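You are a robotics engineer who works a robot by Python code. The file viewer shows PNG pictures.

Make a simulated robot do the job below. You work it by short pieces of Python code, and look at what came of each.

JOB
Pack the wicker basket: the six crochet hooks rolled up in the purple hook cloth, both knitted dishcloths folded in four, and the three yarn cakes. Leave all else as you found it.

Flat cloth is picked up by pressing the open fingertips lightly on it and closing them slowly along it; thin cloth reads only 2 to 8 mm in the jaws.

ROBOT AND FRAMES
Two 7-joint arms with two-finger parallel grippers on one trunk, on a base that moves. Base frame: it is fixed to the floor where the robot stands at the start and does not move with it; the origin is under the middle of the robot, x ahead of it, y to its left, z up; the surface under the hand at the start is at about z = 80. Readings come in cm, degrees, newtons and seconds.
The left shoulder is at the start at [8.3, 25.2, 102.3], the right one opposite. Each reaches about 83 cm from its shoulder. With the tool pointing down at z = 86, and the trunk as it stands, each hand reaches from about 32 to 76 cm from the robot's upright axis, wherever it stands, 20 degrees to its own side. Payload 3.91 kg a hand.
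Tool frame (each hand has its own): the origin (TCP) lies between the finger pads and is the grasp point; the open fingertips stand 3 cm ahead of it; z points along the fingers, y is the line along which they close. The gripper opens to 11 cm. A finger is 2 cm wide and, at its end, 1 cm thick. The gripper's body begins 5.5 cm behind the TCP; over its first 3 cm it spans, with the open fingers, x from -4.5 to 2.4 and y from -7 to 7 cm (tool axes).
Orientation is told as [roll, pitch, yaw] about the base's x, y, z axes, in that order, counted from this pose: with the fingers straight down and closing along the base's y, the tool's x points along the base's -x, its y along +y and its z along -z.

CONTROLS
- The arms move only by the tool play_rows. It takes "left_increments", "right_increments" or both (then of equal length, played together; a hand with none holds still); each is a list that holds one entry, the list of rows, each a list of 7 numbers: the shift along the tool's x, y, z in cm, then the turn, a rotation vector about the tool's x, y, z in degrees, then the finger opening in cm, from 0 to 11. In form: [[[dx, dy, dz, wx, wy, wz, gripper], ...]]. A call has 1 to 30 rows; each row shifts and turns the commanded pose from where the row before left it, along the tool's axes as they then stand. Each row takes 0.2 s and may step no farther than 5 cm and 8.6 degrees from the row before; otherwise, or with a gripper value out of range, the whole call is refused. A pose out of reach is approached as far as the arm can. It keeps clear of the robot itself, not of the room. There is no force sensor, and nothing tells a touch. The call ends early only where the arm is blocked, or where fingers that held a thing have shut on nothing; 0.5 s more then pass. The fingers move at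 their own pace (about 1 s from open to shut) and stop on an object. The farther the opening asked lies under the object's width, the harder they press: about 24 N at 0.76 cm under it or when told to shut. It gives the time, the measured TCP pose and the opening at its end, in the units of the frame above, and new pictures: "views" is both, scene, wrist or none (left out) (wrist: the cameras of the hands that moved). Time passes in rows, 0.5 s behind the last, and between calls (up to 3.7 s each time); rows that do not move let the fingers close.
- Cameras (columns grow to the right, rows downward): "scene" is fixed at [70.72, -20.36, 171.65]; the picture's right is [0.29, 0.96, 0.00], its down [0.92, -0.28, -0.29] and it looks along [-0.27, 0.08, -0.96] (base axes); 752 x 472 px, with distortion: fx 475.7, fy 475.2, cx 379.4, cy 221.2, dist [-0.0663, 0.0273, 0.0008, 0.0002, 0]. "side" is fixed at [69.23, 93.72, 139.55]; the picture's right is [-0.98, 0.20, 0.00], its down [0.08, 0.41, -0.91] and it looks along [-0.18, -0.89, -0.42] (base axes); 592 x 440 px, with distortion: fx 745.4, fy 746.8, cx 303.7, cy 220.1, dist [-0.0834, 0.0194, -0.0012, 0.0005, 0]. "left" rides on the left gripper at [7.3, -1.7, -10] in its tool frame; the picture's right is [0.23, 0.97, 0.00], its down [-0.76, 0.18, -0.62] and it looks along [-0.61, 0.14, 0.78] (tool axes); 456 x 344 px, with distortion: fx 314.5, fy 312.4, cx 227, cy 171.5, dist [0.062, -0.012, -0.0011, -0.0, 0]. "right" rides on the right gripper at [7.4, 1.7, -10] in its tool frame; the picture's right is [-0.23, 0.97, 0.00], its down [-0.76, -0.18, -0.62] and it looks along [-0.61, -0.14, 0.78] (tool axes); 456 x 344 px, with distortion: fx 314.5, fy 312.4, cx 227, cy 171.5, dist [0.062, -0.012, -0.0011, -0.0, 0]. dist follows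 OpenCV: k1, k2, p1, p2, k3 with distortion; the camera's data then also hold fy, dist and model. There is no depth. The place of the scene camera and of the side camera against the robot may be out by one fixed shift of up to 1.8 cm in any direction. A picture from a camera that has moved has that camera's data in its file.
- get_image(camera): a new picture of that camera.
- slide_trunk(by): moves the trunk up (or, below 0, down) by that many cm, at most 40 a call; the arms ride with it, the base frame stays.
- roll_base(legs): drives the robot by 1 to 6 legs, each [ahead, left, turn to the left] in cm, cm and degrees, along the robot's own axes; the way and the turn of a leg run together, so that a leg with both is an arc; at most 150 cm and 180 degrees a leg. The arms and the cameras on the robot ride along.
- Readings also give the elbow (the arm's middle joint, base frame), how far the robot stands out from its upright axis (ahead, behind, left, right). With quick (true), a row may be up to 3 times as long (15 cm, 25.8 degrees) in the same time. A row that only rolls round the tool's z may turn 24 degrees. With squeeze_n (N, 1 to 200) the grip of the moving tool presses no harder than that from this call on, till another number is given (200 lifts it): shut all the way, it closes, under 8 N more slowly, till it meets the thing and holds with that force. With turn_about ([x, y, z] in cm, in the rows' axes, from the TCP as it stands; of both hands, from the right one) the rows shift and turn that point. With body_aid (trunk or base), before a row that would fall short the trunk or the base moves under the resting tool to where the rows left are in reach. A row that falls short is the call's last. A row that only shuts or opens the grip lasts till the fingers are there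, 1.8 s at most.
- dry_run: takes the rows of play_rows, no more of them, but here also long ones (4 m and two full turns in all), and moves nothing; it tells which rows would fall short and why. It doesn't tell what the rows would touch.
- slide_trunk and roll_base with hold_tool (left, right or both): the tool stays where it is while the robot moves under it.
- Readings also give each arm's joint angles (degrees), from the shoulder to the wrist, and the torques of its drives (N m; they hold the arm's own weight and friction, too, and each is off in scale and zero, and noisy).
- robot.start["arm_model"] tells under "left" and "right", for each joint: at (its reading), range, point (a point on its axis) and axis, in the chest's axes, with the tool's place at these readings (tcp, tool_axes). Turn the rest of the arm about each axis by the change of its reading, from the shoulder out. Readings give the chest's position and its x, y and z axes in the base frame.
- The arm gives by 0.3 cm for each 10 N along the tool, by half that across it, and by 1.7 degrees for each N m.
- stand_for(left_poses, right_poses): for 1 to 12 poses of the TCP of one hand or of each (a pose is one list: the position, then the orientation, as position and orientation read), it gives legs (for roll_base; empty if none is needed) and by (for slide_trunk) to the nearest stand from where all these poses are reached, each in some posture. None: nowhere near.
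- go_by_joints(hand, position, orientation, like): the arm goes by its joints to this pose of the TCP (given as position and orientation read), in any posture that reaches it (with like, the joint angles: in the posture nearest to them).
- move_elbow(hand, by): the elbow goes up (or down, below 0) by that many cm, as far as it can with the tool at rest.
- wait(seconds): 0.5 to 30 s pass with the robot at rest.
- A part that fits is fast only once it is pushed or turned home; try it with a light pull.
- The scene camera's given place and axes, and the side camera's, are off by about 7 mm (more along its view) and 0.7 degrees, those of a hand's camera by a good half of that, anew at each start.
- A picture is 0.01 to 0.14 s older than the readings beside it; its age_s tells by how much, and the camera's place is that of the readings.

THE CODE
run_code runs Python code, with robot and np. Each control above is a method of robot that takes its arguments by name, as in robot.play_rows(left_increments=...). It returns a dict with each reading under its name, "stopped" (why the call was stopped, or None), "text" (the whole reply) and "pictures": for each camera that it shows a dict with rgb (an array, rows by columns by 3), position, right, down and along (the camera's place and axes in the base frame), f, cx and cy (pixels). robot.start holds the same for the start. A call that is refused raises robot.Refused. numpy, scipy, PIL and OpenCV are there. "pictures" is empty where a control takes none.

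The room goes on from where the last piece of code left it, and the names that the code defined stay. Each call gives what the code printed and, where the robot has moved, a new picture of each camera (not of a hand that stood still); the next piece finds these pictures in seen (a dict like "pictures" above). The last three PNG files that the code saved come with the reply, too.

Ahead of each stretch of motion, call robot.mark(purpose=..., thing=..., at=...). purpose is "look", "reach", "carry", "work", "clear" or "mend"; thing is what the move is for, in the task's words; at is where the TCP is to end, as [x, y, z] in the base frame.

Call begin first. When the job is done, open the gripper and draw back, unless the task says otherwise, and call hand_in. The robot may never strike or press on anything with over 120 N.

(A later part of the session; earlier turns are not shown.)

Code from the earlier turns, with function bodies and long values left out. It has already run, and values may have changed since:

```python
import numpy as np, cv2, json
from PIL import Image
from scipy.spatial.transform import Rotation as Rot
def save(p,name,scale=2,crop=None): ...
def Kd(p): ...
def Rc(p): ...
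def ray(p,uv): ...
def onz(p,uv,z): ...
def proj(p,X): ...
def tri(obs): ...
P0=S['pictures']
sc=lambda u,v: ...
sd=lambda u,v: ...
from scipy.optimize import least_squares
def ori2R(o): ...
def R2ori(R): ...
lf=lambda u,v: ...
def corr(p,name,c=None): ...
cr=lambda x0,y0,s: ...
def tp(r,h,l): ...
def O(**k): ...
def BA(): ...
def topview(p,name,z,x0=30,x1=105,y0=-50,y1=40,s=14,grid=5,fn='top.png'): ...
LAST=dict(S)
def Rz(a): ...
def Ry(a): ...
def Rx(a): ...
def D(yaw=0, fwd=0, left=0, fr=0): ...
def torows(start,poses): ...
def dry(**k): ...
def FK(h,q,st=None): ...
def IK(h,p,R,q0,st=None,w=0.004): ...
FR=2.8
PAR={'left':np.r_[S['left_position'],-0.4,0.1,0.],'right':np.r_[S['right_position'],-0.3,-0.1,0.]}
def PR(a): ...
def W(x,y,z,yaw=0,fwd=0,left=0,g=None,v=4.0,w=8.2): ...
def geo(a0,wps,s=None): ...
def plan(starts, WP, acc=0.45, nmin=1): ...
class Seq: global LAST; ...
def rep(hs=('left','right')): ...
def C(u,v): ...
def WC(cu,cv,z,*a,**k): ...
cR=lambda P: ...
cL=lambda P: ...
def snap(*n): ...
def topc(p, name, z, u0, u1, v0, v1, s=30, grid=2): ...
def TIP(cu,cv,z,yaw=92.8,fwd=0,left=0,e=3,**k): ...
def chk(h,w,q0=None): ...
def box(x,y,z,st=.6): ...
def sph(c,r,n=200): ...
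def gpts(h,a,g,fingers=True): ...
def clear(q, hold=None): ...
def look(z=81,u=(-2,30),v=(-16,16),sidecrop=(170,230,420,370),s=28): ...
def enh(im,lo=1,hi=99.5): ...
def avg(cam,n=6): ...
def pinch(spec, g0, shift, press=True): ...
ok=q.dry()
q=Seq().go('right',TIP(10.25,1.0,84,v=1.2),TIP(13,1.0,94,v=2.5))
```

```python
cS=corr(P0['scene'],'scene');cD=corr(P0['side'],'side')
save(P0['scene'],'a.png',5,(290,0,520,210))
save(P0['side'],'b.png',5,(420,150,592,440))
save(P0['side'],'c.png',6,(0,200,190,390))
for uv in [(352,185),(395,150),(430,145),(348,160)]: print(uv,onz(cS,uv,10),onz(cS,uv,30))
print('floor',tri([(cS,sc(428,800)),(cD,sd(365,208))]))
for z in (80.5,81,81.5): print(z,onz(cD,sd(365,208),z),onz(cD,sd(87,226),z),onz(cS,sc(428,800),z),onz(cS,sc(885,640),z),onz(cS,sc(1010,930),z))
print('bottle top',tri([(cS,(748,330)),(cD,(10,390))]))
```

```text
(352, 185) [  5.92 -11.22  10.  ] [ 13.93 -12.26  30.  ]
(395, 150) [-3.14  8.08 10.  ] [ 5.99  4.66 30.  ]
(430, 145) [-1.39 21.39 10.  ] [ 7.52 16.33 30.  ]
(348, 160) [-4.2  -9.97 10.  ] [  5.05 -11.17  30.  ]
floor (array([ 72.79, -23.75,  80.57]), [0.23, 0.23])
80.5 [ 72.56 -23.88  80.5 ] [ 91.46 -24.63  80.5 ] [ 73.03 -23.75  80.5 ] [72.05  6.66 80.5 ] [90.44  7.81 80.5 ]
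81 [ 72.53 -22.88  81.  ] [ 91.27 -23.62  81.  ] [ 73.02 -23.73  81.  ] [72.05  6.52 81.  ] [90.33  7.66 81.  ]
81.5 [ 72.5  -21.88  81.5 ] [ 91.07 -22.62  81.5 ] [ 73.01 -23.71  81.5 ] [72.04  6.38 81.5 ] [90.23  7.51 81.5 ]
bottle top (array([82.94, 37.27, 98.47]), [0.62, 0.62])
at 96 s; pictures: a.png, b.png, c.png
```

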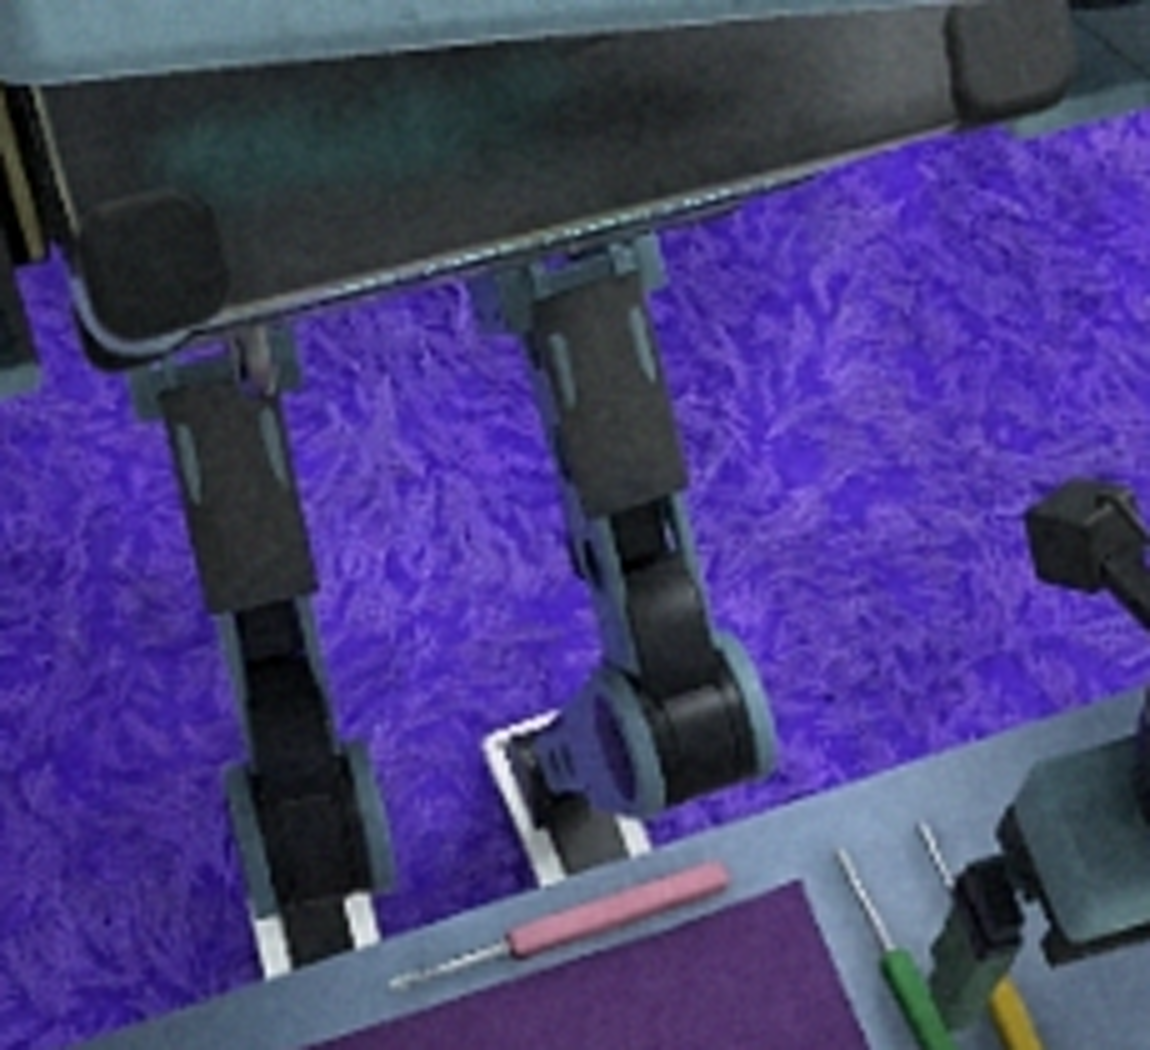

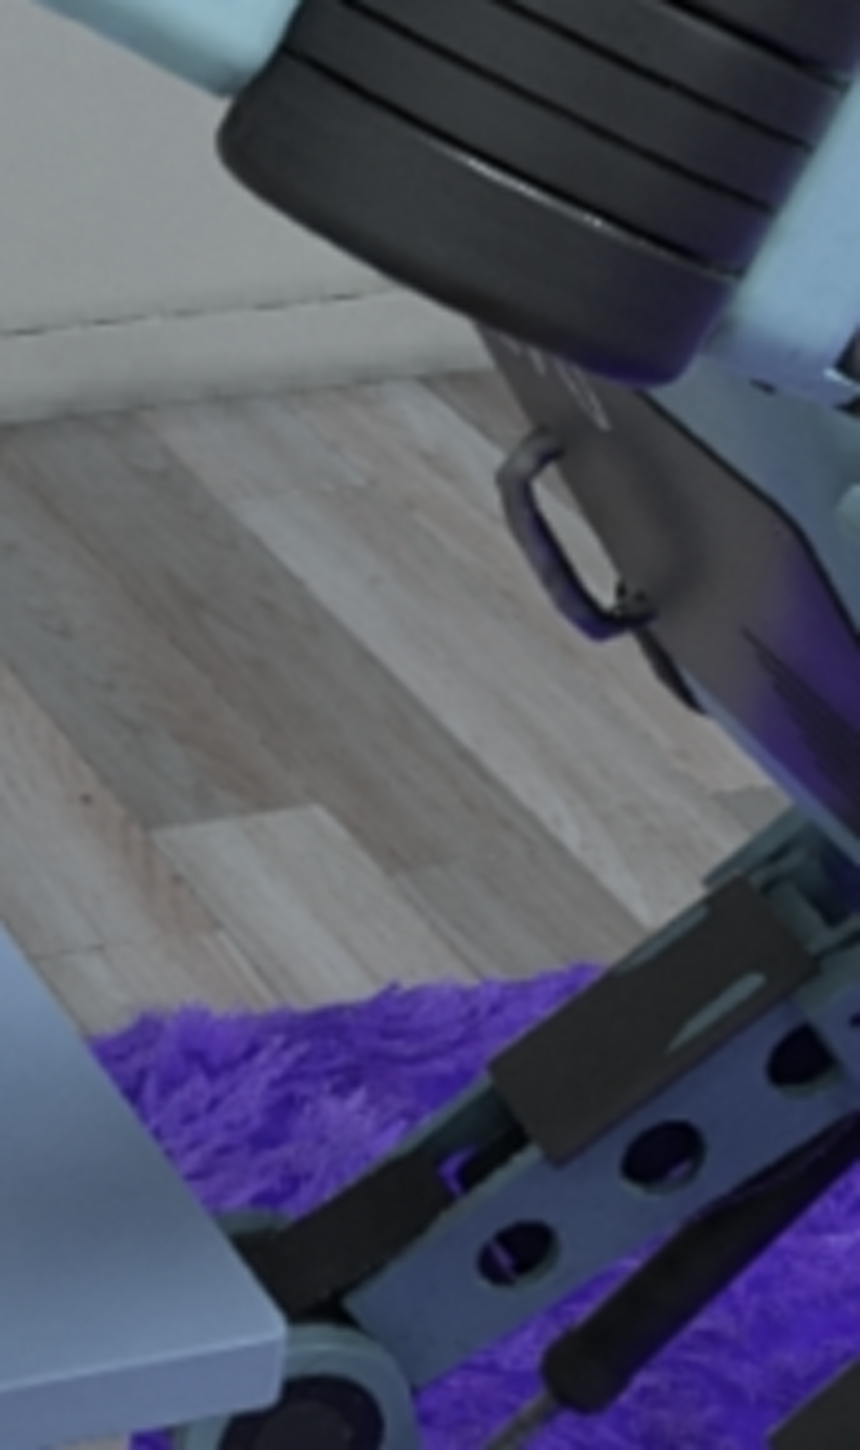

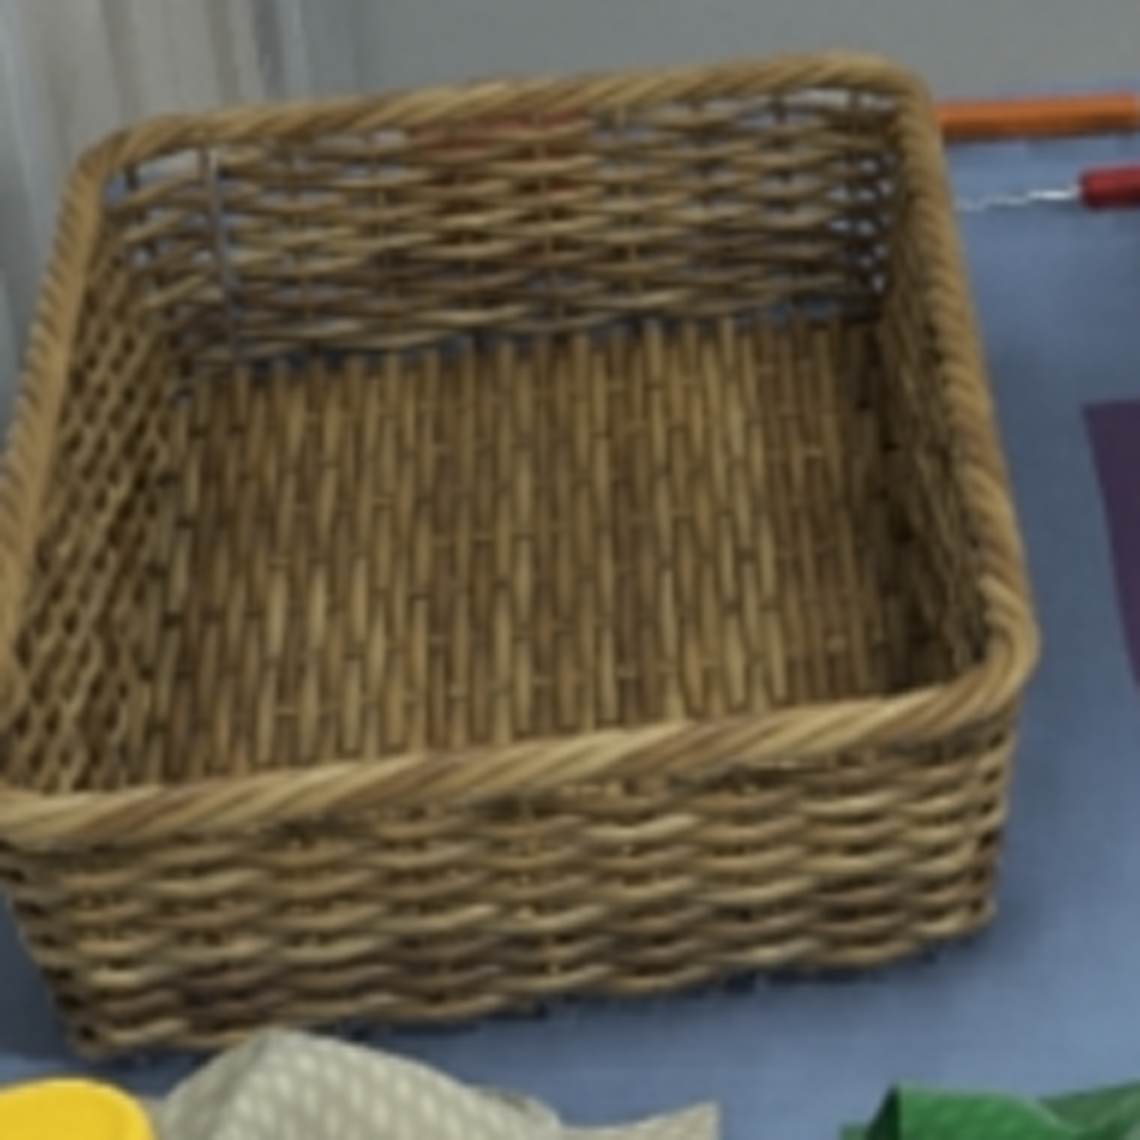

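```python
def resync():
    for h in PAR:
        R=ori2R(LAST[h+'_orientation'])
        s=least_squares(lambda x:Rot.from_matrix(D(x[0],x[1],x[2],FR)@R.T).as_rotvec(degrees=True),PAR[h][3:])
        PAR[h]=np.r_[LAST[h+'_position'],s.x]
def base(legs,**k):
    global LAST
    r=robot.roll_base(legs=legs,**k);LAST={**LAST,**r};resync();print(r['stopped'],r['robot x, y, heading'],r['chest position']);rep();return r
r=base([[15,0,0]])
```

```text
None [14.47, -0.56, 0.0] [21.32, 0.04, 103.42]
t=105.4 left cmd [ 59.52  18.13  95.95 125.3    0.05  -0.08] err [0. 0. 0.] [-0. -0. -0.] open 3.98 q [144  44 -90 115 -72  96  17] tq [13.55, -1.87, 6.81, -1.47, 0.06, -0.24, 0.21]
t=105.4 right cmd [66.08 -5.2  96.89 92.9   0.    0.  ] err [0. 0. 0.] [0. 0. 0.] open 3.66 q [145  19 -94  90 110 -92 -22] tq [18.1, 0.17, 7.66, -2.31, -0.02, 0.01, -0.07]
at 105 s; pictures: scene, right, left, side
```

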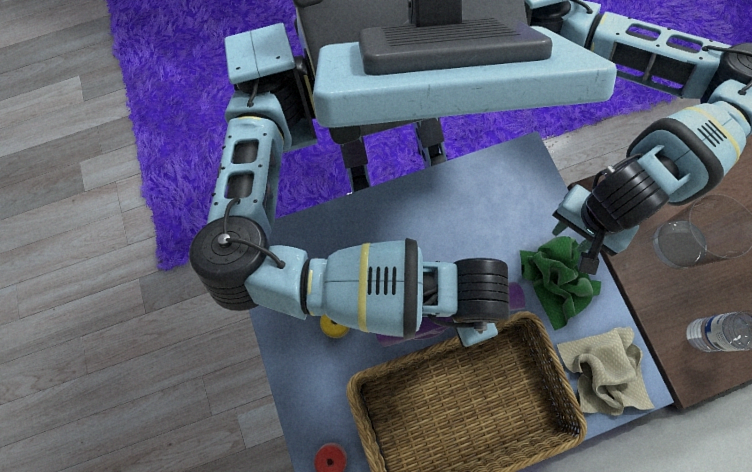

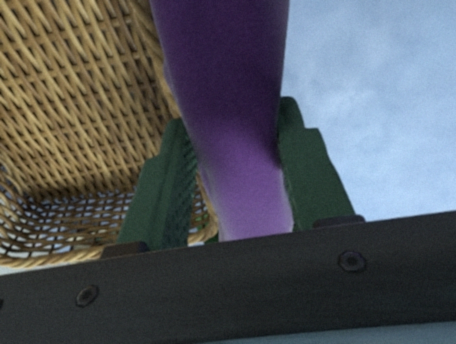

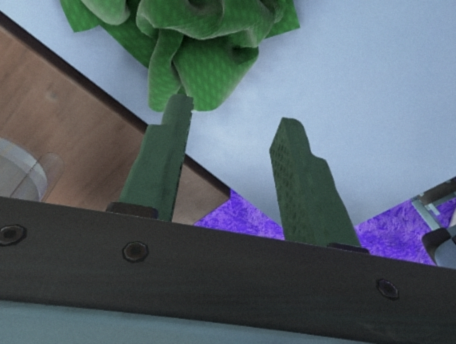

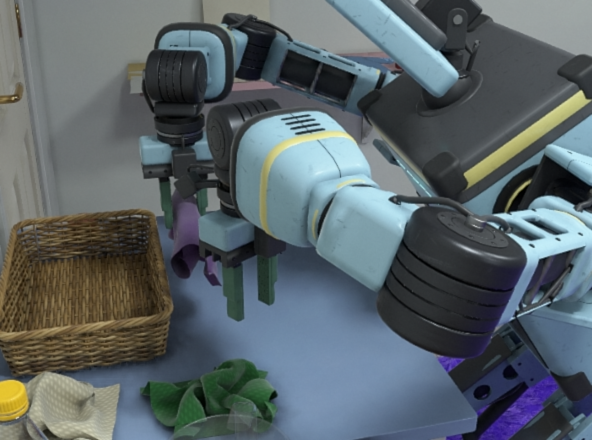

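```python
P8=dict(seen)
save(enh(P8['side']['rgb'][150:310,130:250]),'b.png',7)
save(enh(P8['scene']['rgb'][250:380,340:560]),'a.png',6)
p=corr(P8['side'],'side')
print(proj(p,[tp(LAST,'right',(0,y,3)) for y in(-2.3,2.3)]))
for uv in [(180,277),(213,288)]:
    o,v=ray(p,uv);print(o+v*(5.5-o[1])/v[1])
```

```text
[[168.24 226.08]
 [199.94 222.93]]
[67.38  5.5  91.15]
[63.06  5.5  89.01]
at 105 s; pictures: b.png, a.png
```

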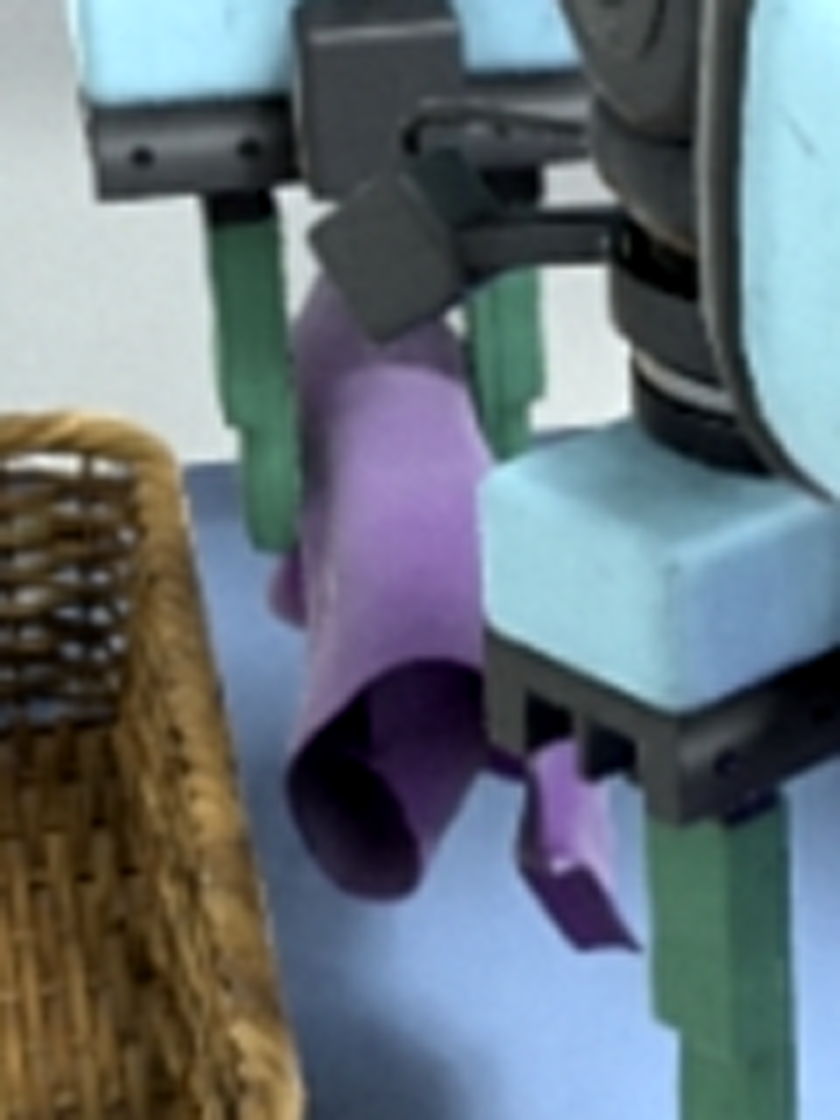

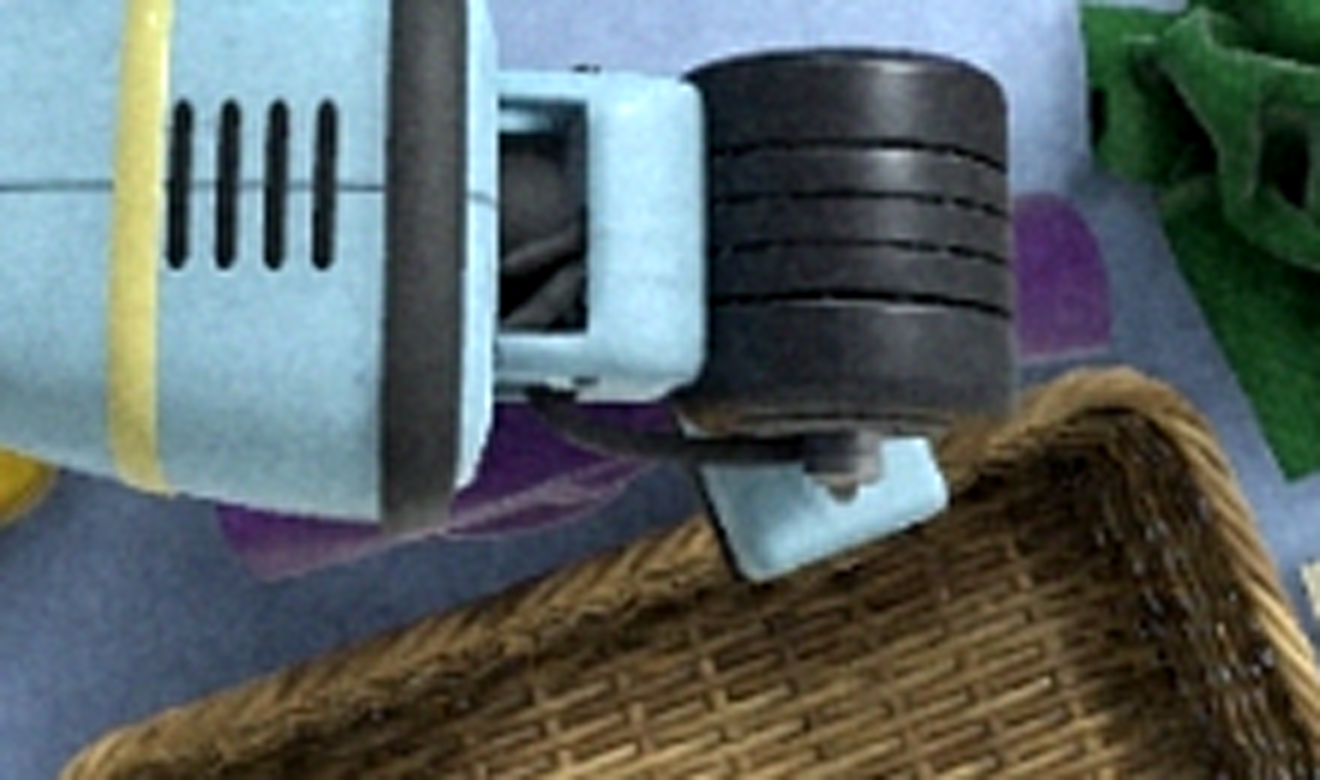

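```python
robot.mark(purpose='carry',thing='rolled-up hook cloth into the basket',at=list(TIP(37.7,-.2,81.6)['a'][:3]))
q=Seq().go('right',TIP(32,0,95.3,fwd=-2,v=2.5),TIP(41,-.4,94,fwd=-8,v=2.5),TIP(43.5,-.4,88,fwd=-8,v=2),TIP(43.2,-.4,85.5,fwd=-6,v=1.5),TIP(41.3,-.3,84.1,fwd=-2,v=1.2),TIP(39.2,-.2,82.8,fwd=2,v=1.2),TIP(37.8,-.2,81.9,fwd=4,v=1))
clear(q)
def lookb(z=82):
    p=snap('side','scene');save(enh(p['side']['rgb'][190:380,0:200]),'b.png',5)
    Image.fromarray(enh(topc(p['scene'],'scene',z,29,57,-22,16,s=28))).save('a.png');return p
if q.dry(): r=q.run(views='both');lookb();
```

```text
hands apart min 11.5 at row 0; lowest left 92.9 right 81.8
dry 17 every row is in reach
t=109.5 right cmd [76.43 -5.29 84.89 92.8   4.    0.  ] err [-0.09  0.02  0.12] [0.1 0.  0.1] open 3.66 q [130   9 -98  61 102 -89 -42] tq [19.18, -0.08, 6.62, -0.96, 0.17, -0.2, -0.2]
at 110 s; pictures: scene, right, side, b.png, a.png
```

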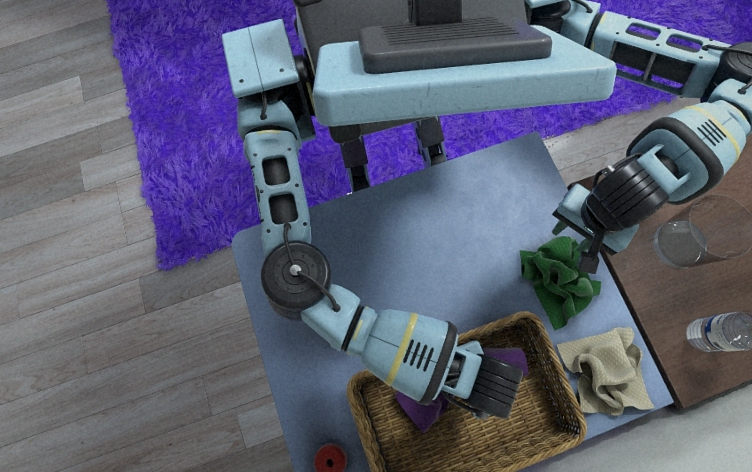

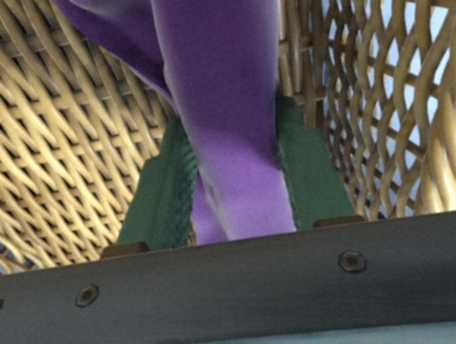

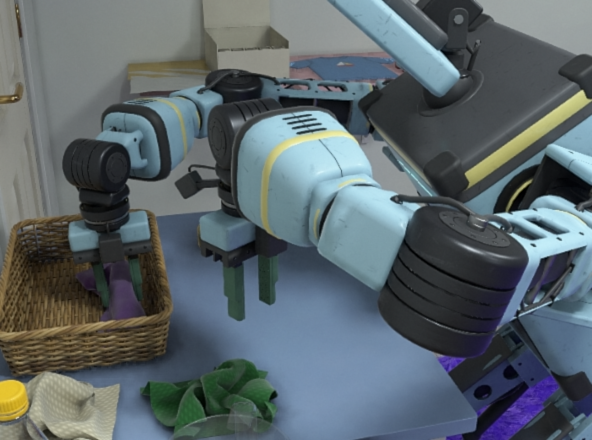

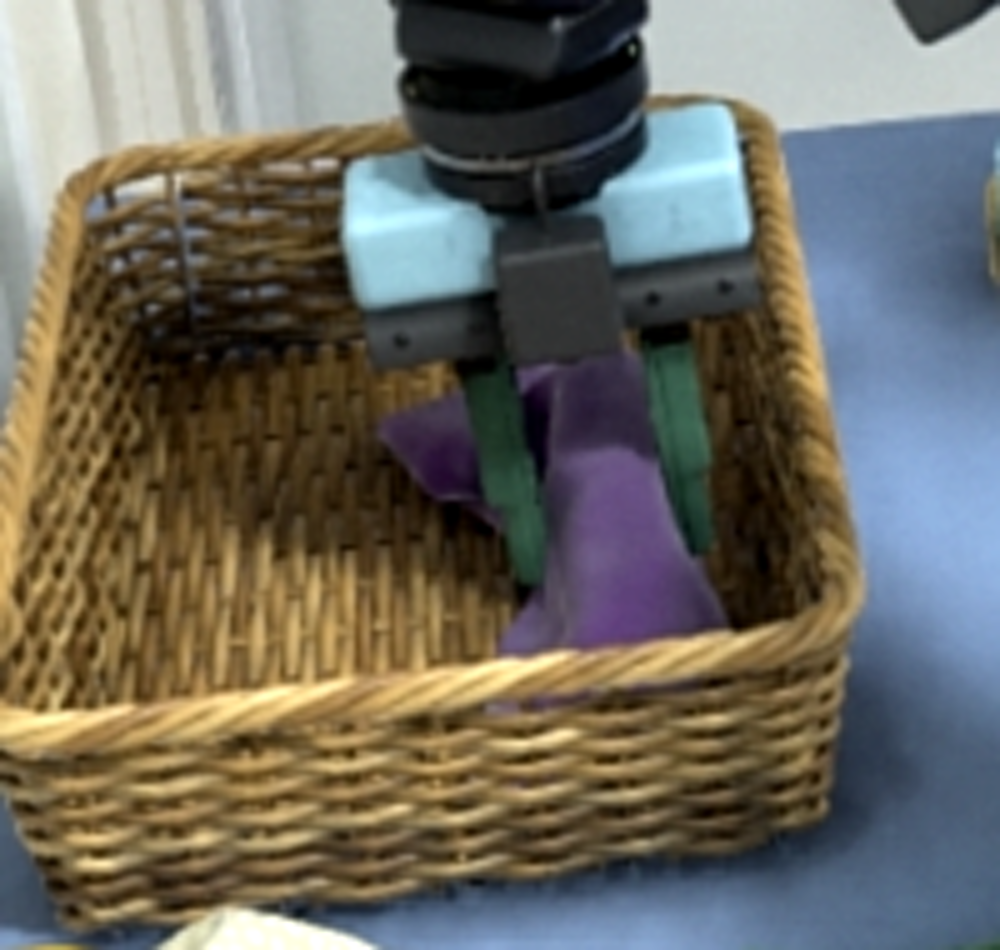

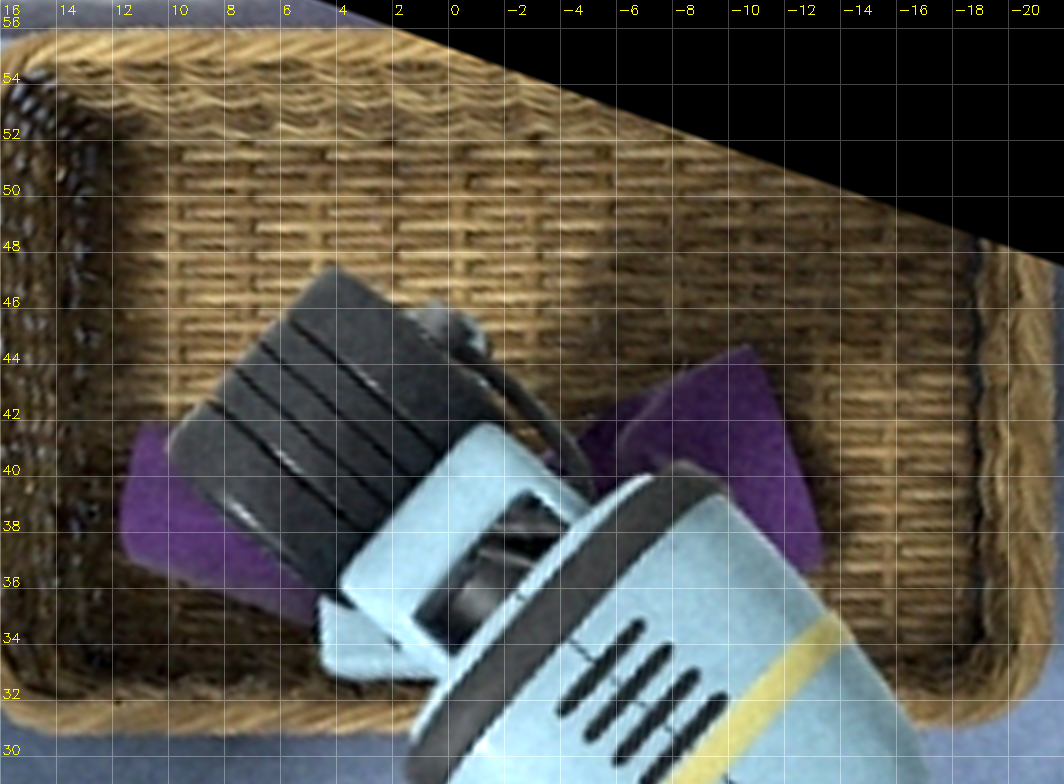

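```python
save(enh(avg('side',3)['rgb'][240:340,60:160]),'b.png',10)
save(enh(avg('right',3)['rgb'][0:250,30:330]),'a.png',4)
save(enh(avg('scene',3)['rgb'][335:445,380:540]),'c.png',7)
```

```text
at 115 s; pictures: b.png, a.png, c.png
```

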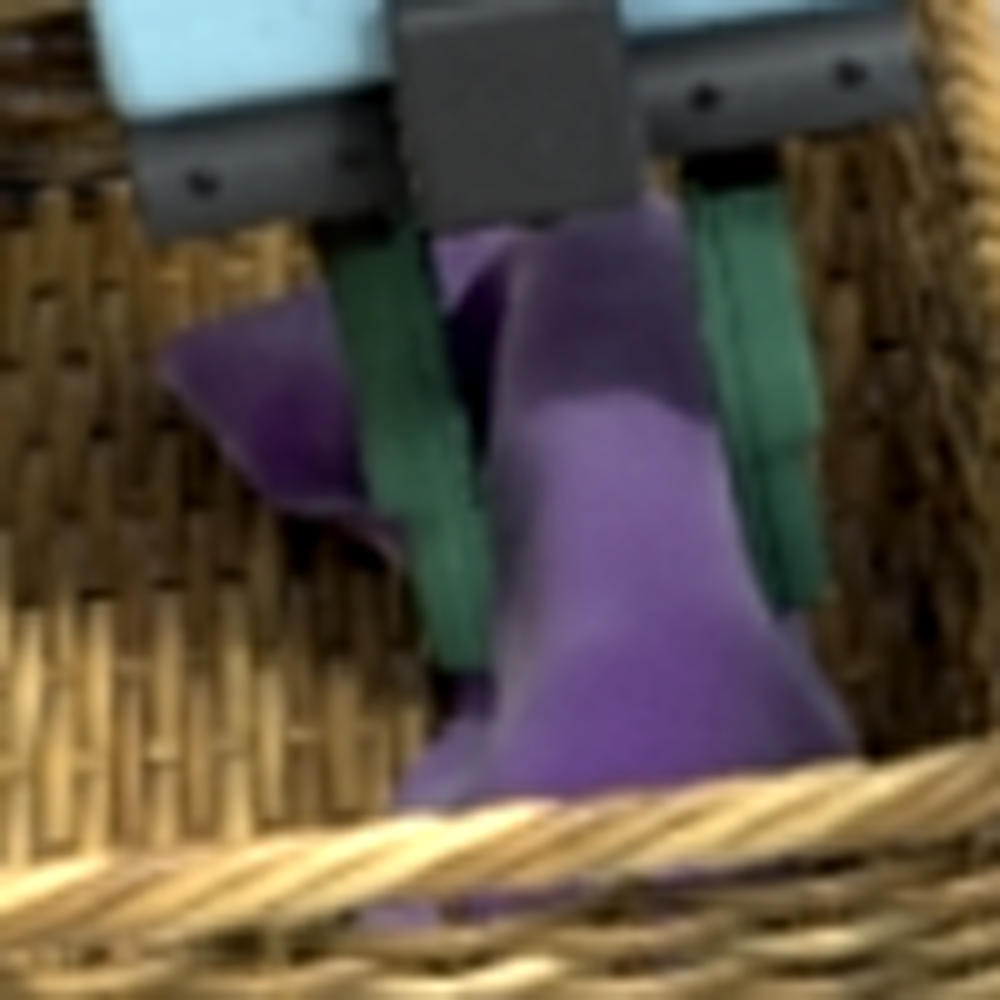

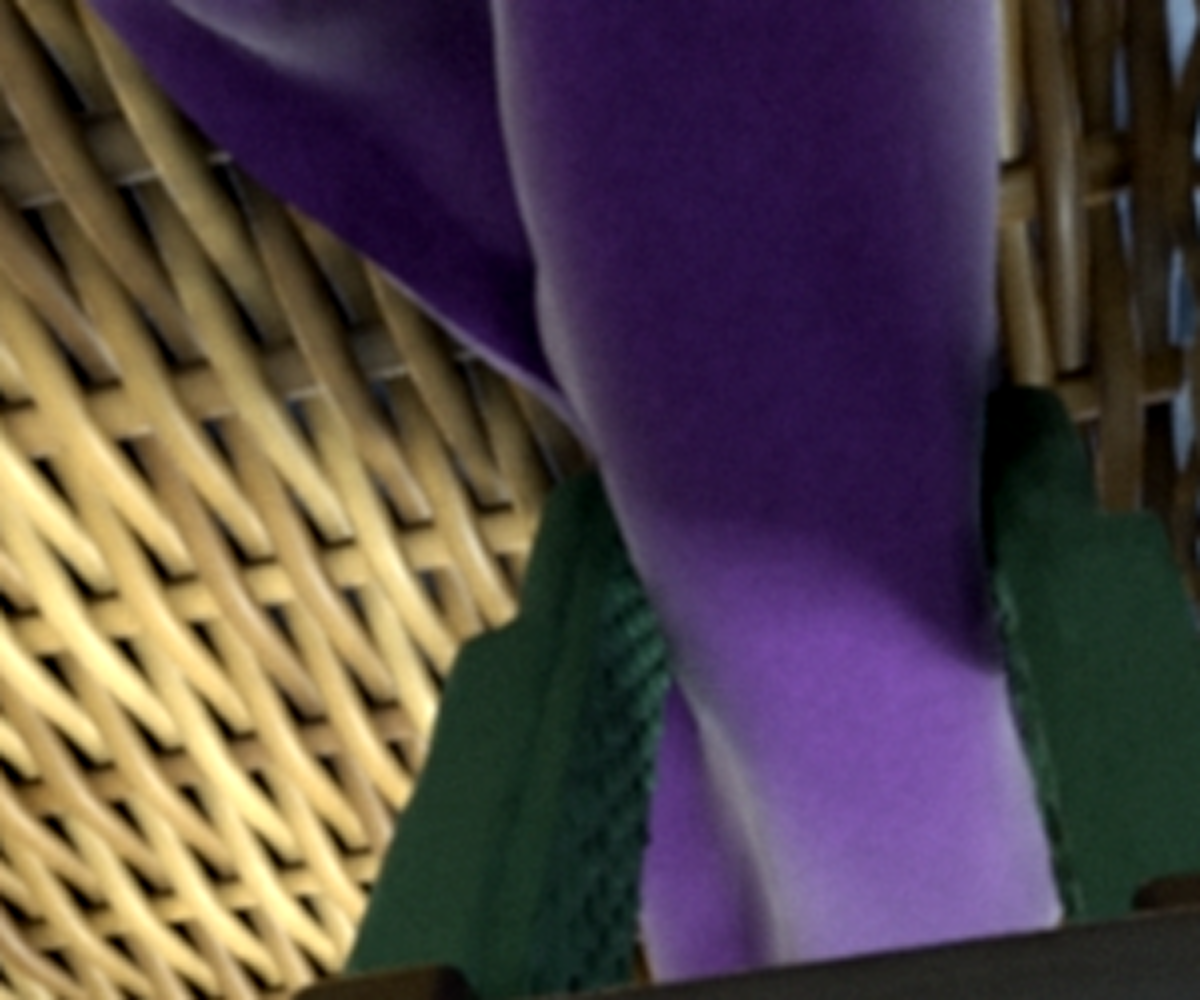

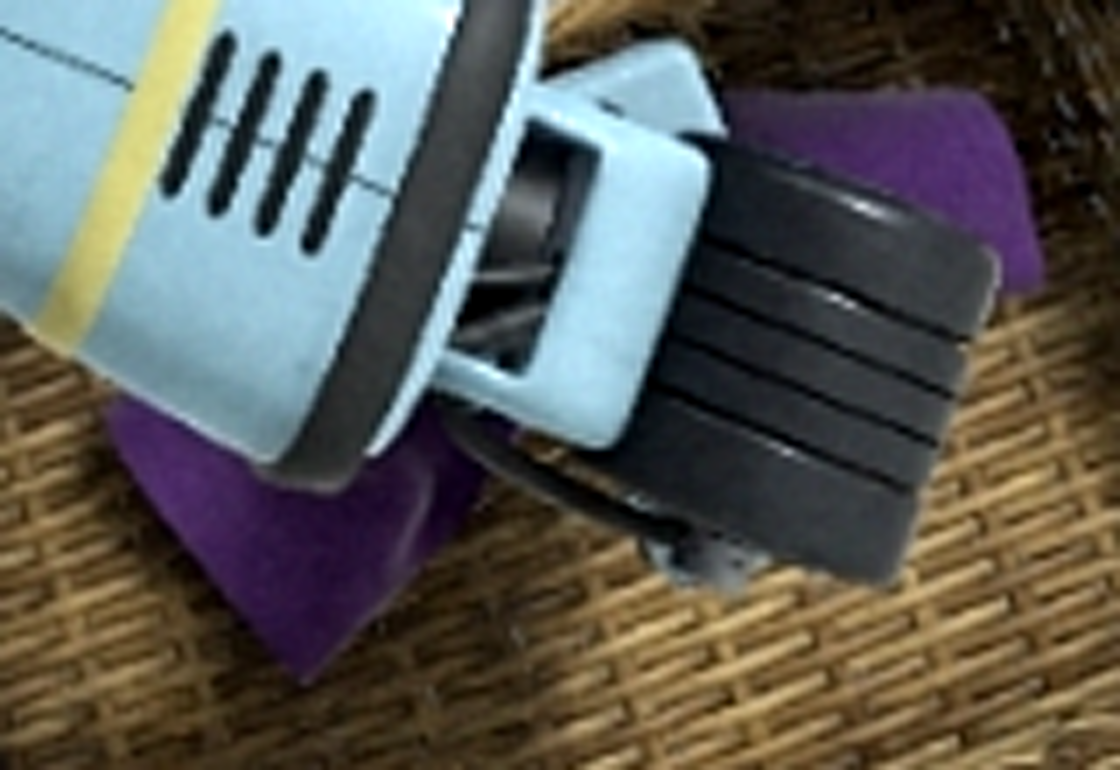

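```python
robot.mark(purpose='clear',thing='rolled-up hook cloth',at=list(TIP(39,-12,92)['a'][:3]))
q=Seq()
for i,g in enumerate([4.3,5.0,5.6,5.6]): q.r['right'].append((TIP(37.8+min(.8,.3*(i+1)),-.2,81.95,fwd=4)['a'],g))
q.go('right',TIP(38.7,-.4,87,fwd=2,v=2),TIP(39.5,-11,92,fwd=0,left=-10,v=3))
if q.dry(): r=q.run(views='both');lookb();save(enh(r['pictures']['right']['rgb']),'c.png',2.5)
```

```text
dry 13 every row is in reach
t=117.8 right cmd [ 78.48 -16.53  94.95  92.8   -0.   -10.  ] err [-0.03 -0.04  0.07] [ 0.11 -0.19  0.27] open 5.58 q [138  26 -93  66 107 -91 -52] tq [19.84, -0.88, 7.03, -1.44, 0.04, 0.0, -0.06]
at 118 s; pictures: scene, right, side, b.png, a.png, c.png
```

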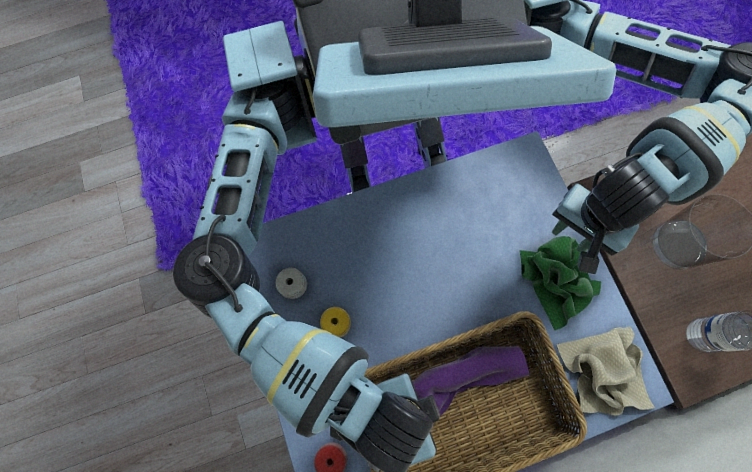

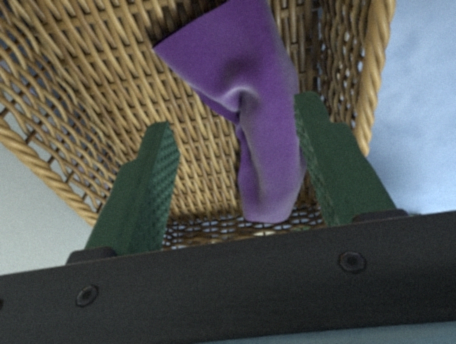

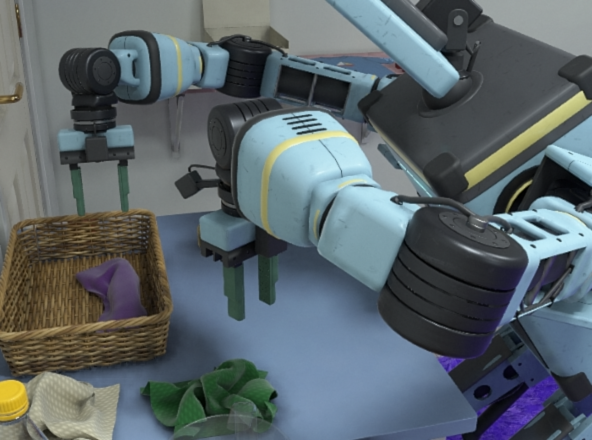

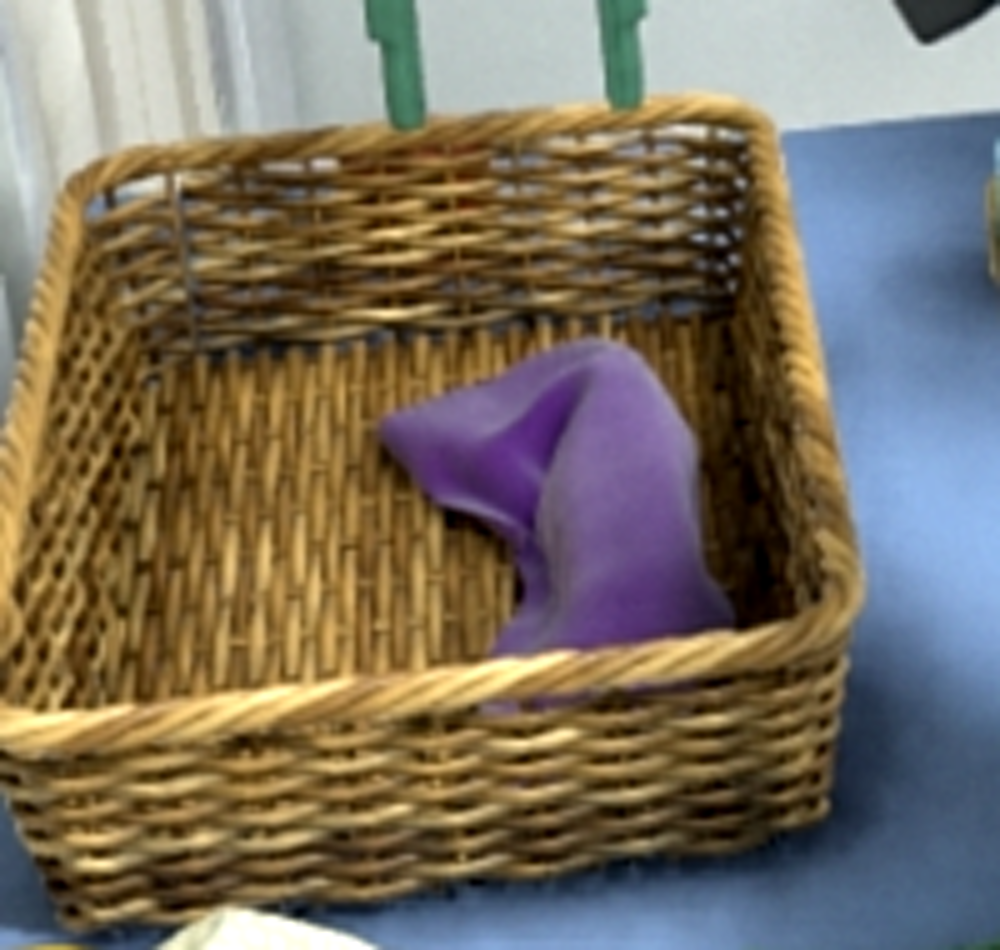

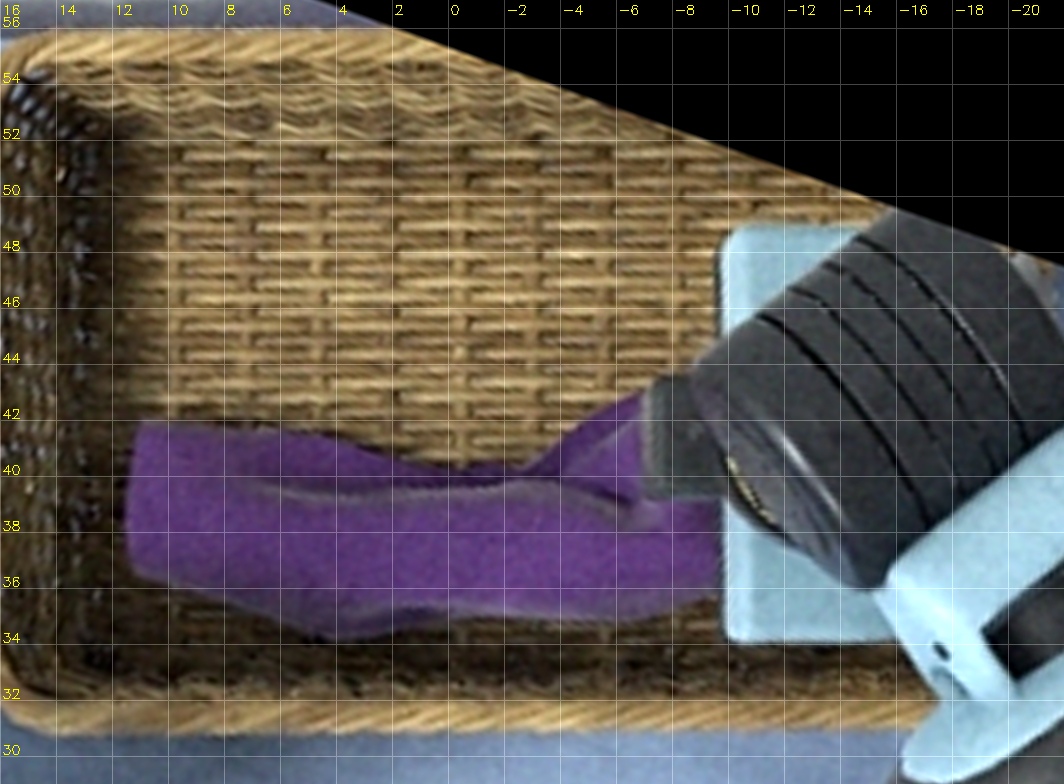

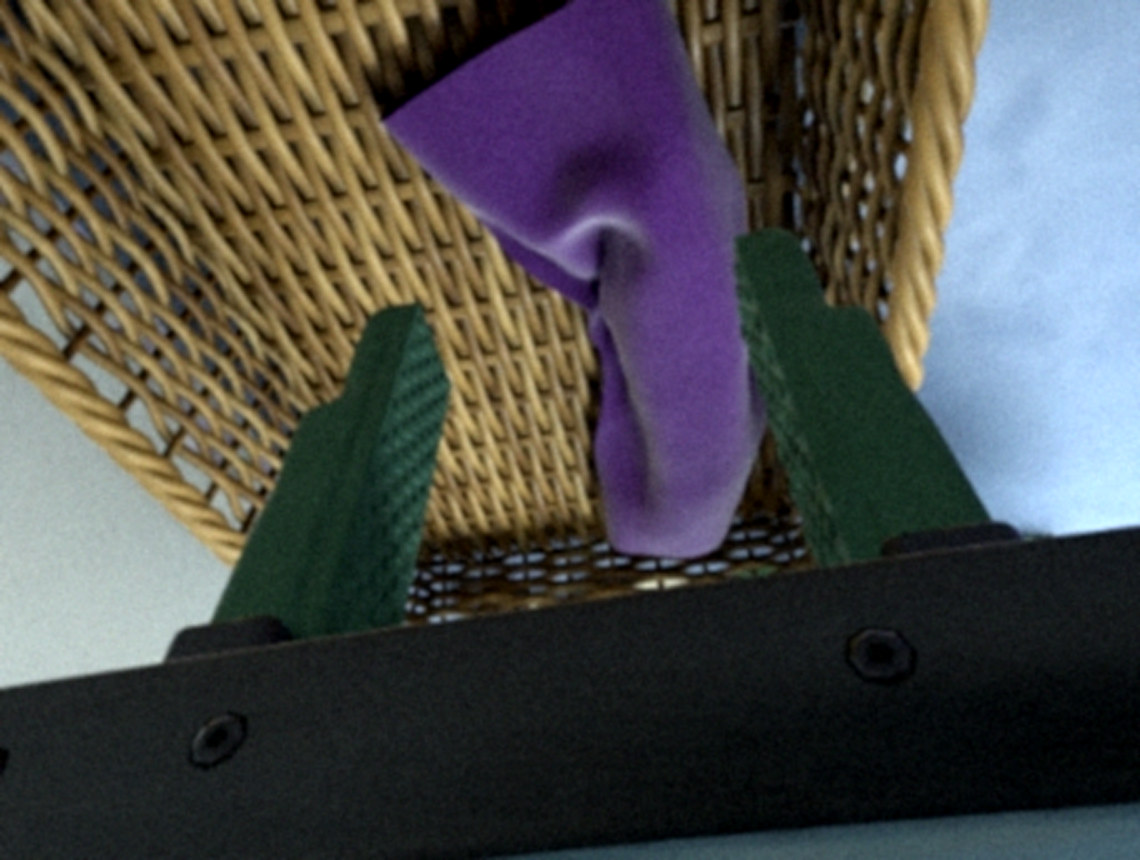

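```python
robot.mark(purpose='mend',thing='flared end of the rolled-up hook cloth',at=list(TIP(41.8,-8.3,81.2,2.8)['a'][:3]))
q=Seq().go('right',TIP(46.5,-8.4,88.5,10,-14,0,g=2.2,v=3),TIP(46.9,-8.3,83,2.8,-14,v=2),TIP(46.4,-8.3,81.45,2.8,-14,v=1),TIP(44,-8.3,81.35,2.8,-8,v=1),TIP(41.8,-8.3,81.3,2.8,-3,v=1))
if q.dry(): r=q.run(views='both');lookb();save(enh(r['pictures']['right']['rgb']),'c.png',2.5)
```

```text
dry 20 every row is in reach
t=122.1 right cmd [ 80.46 -13.21  84.3    2.8   -3.     0.  ] err [-0.05 -0.03 -0.01] [-0.18 -0.31 -0.01] open 2.18 q [ 134   18 -106   64  101  -80   42] tq [21.36, -0.2, 6.89, -2.17, 0.0, -0.11, -0.09]
at 122 s; pictures: scene, right, side, b.png, a.png, c.png
```

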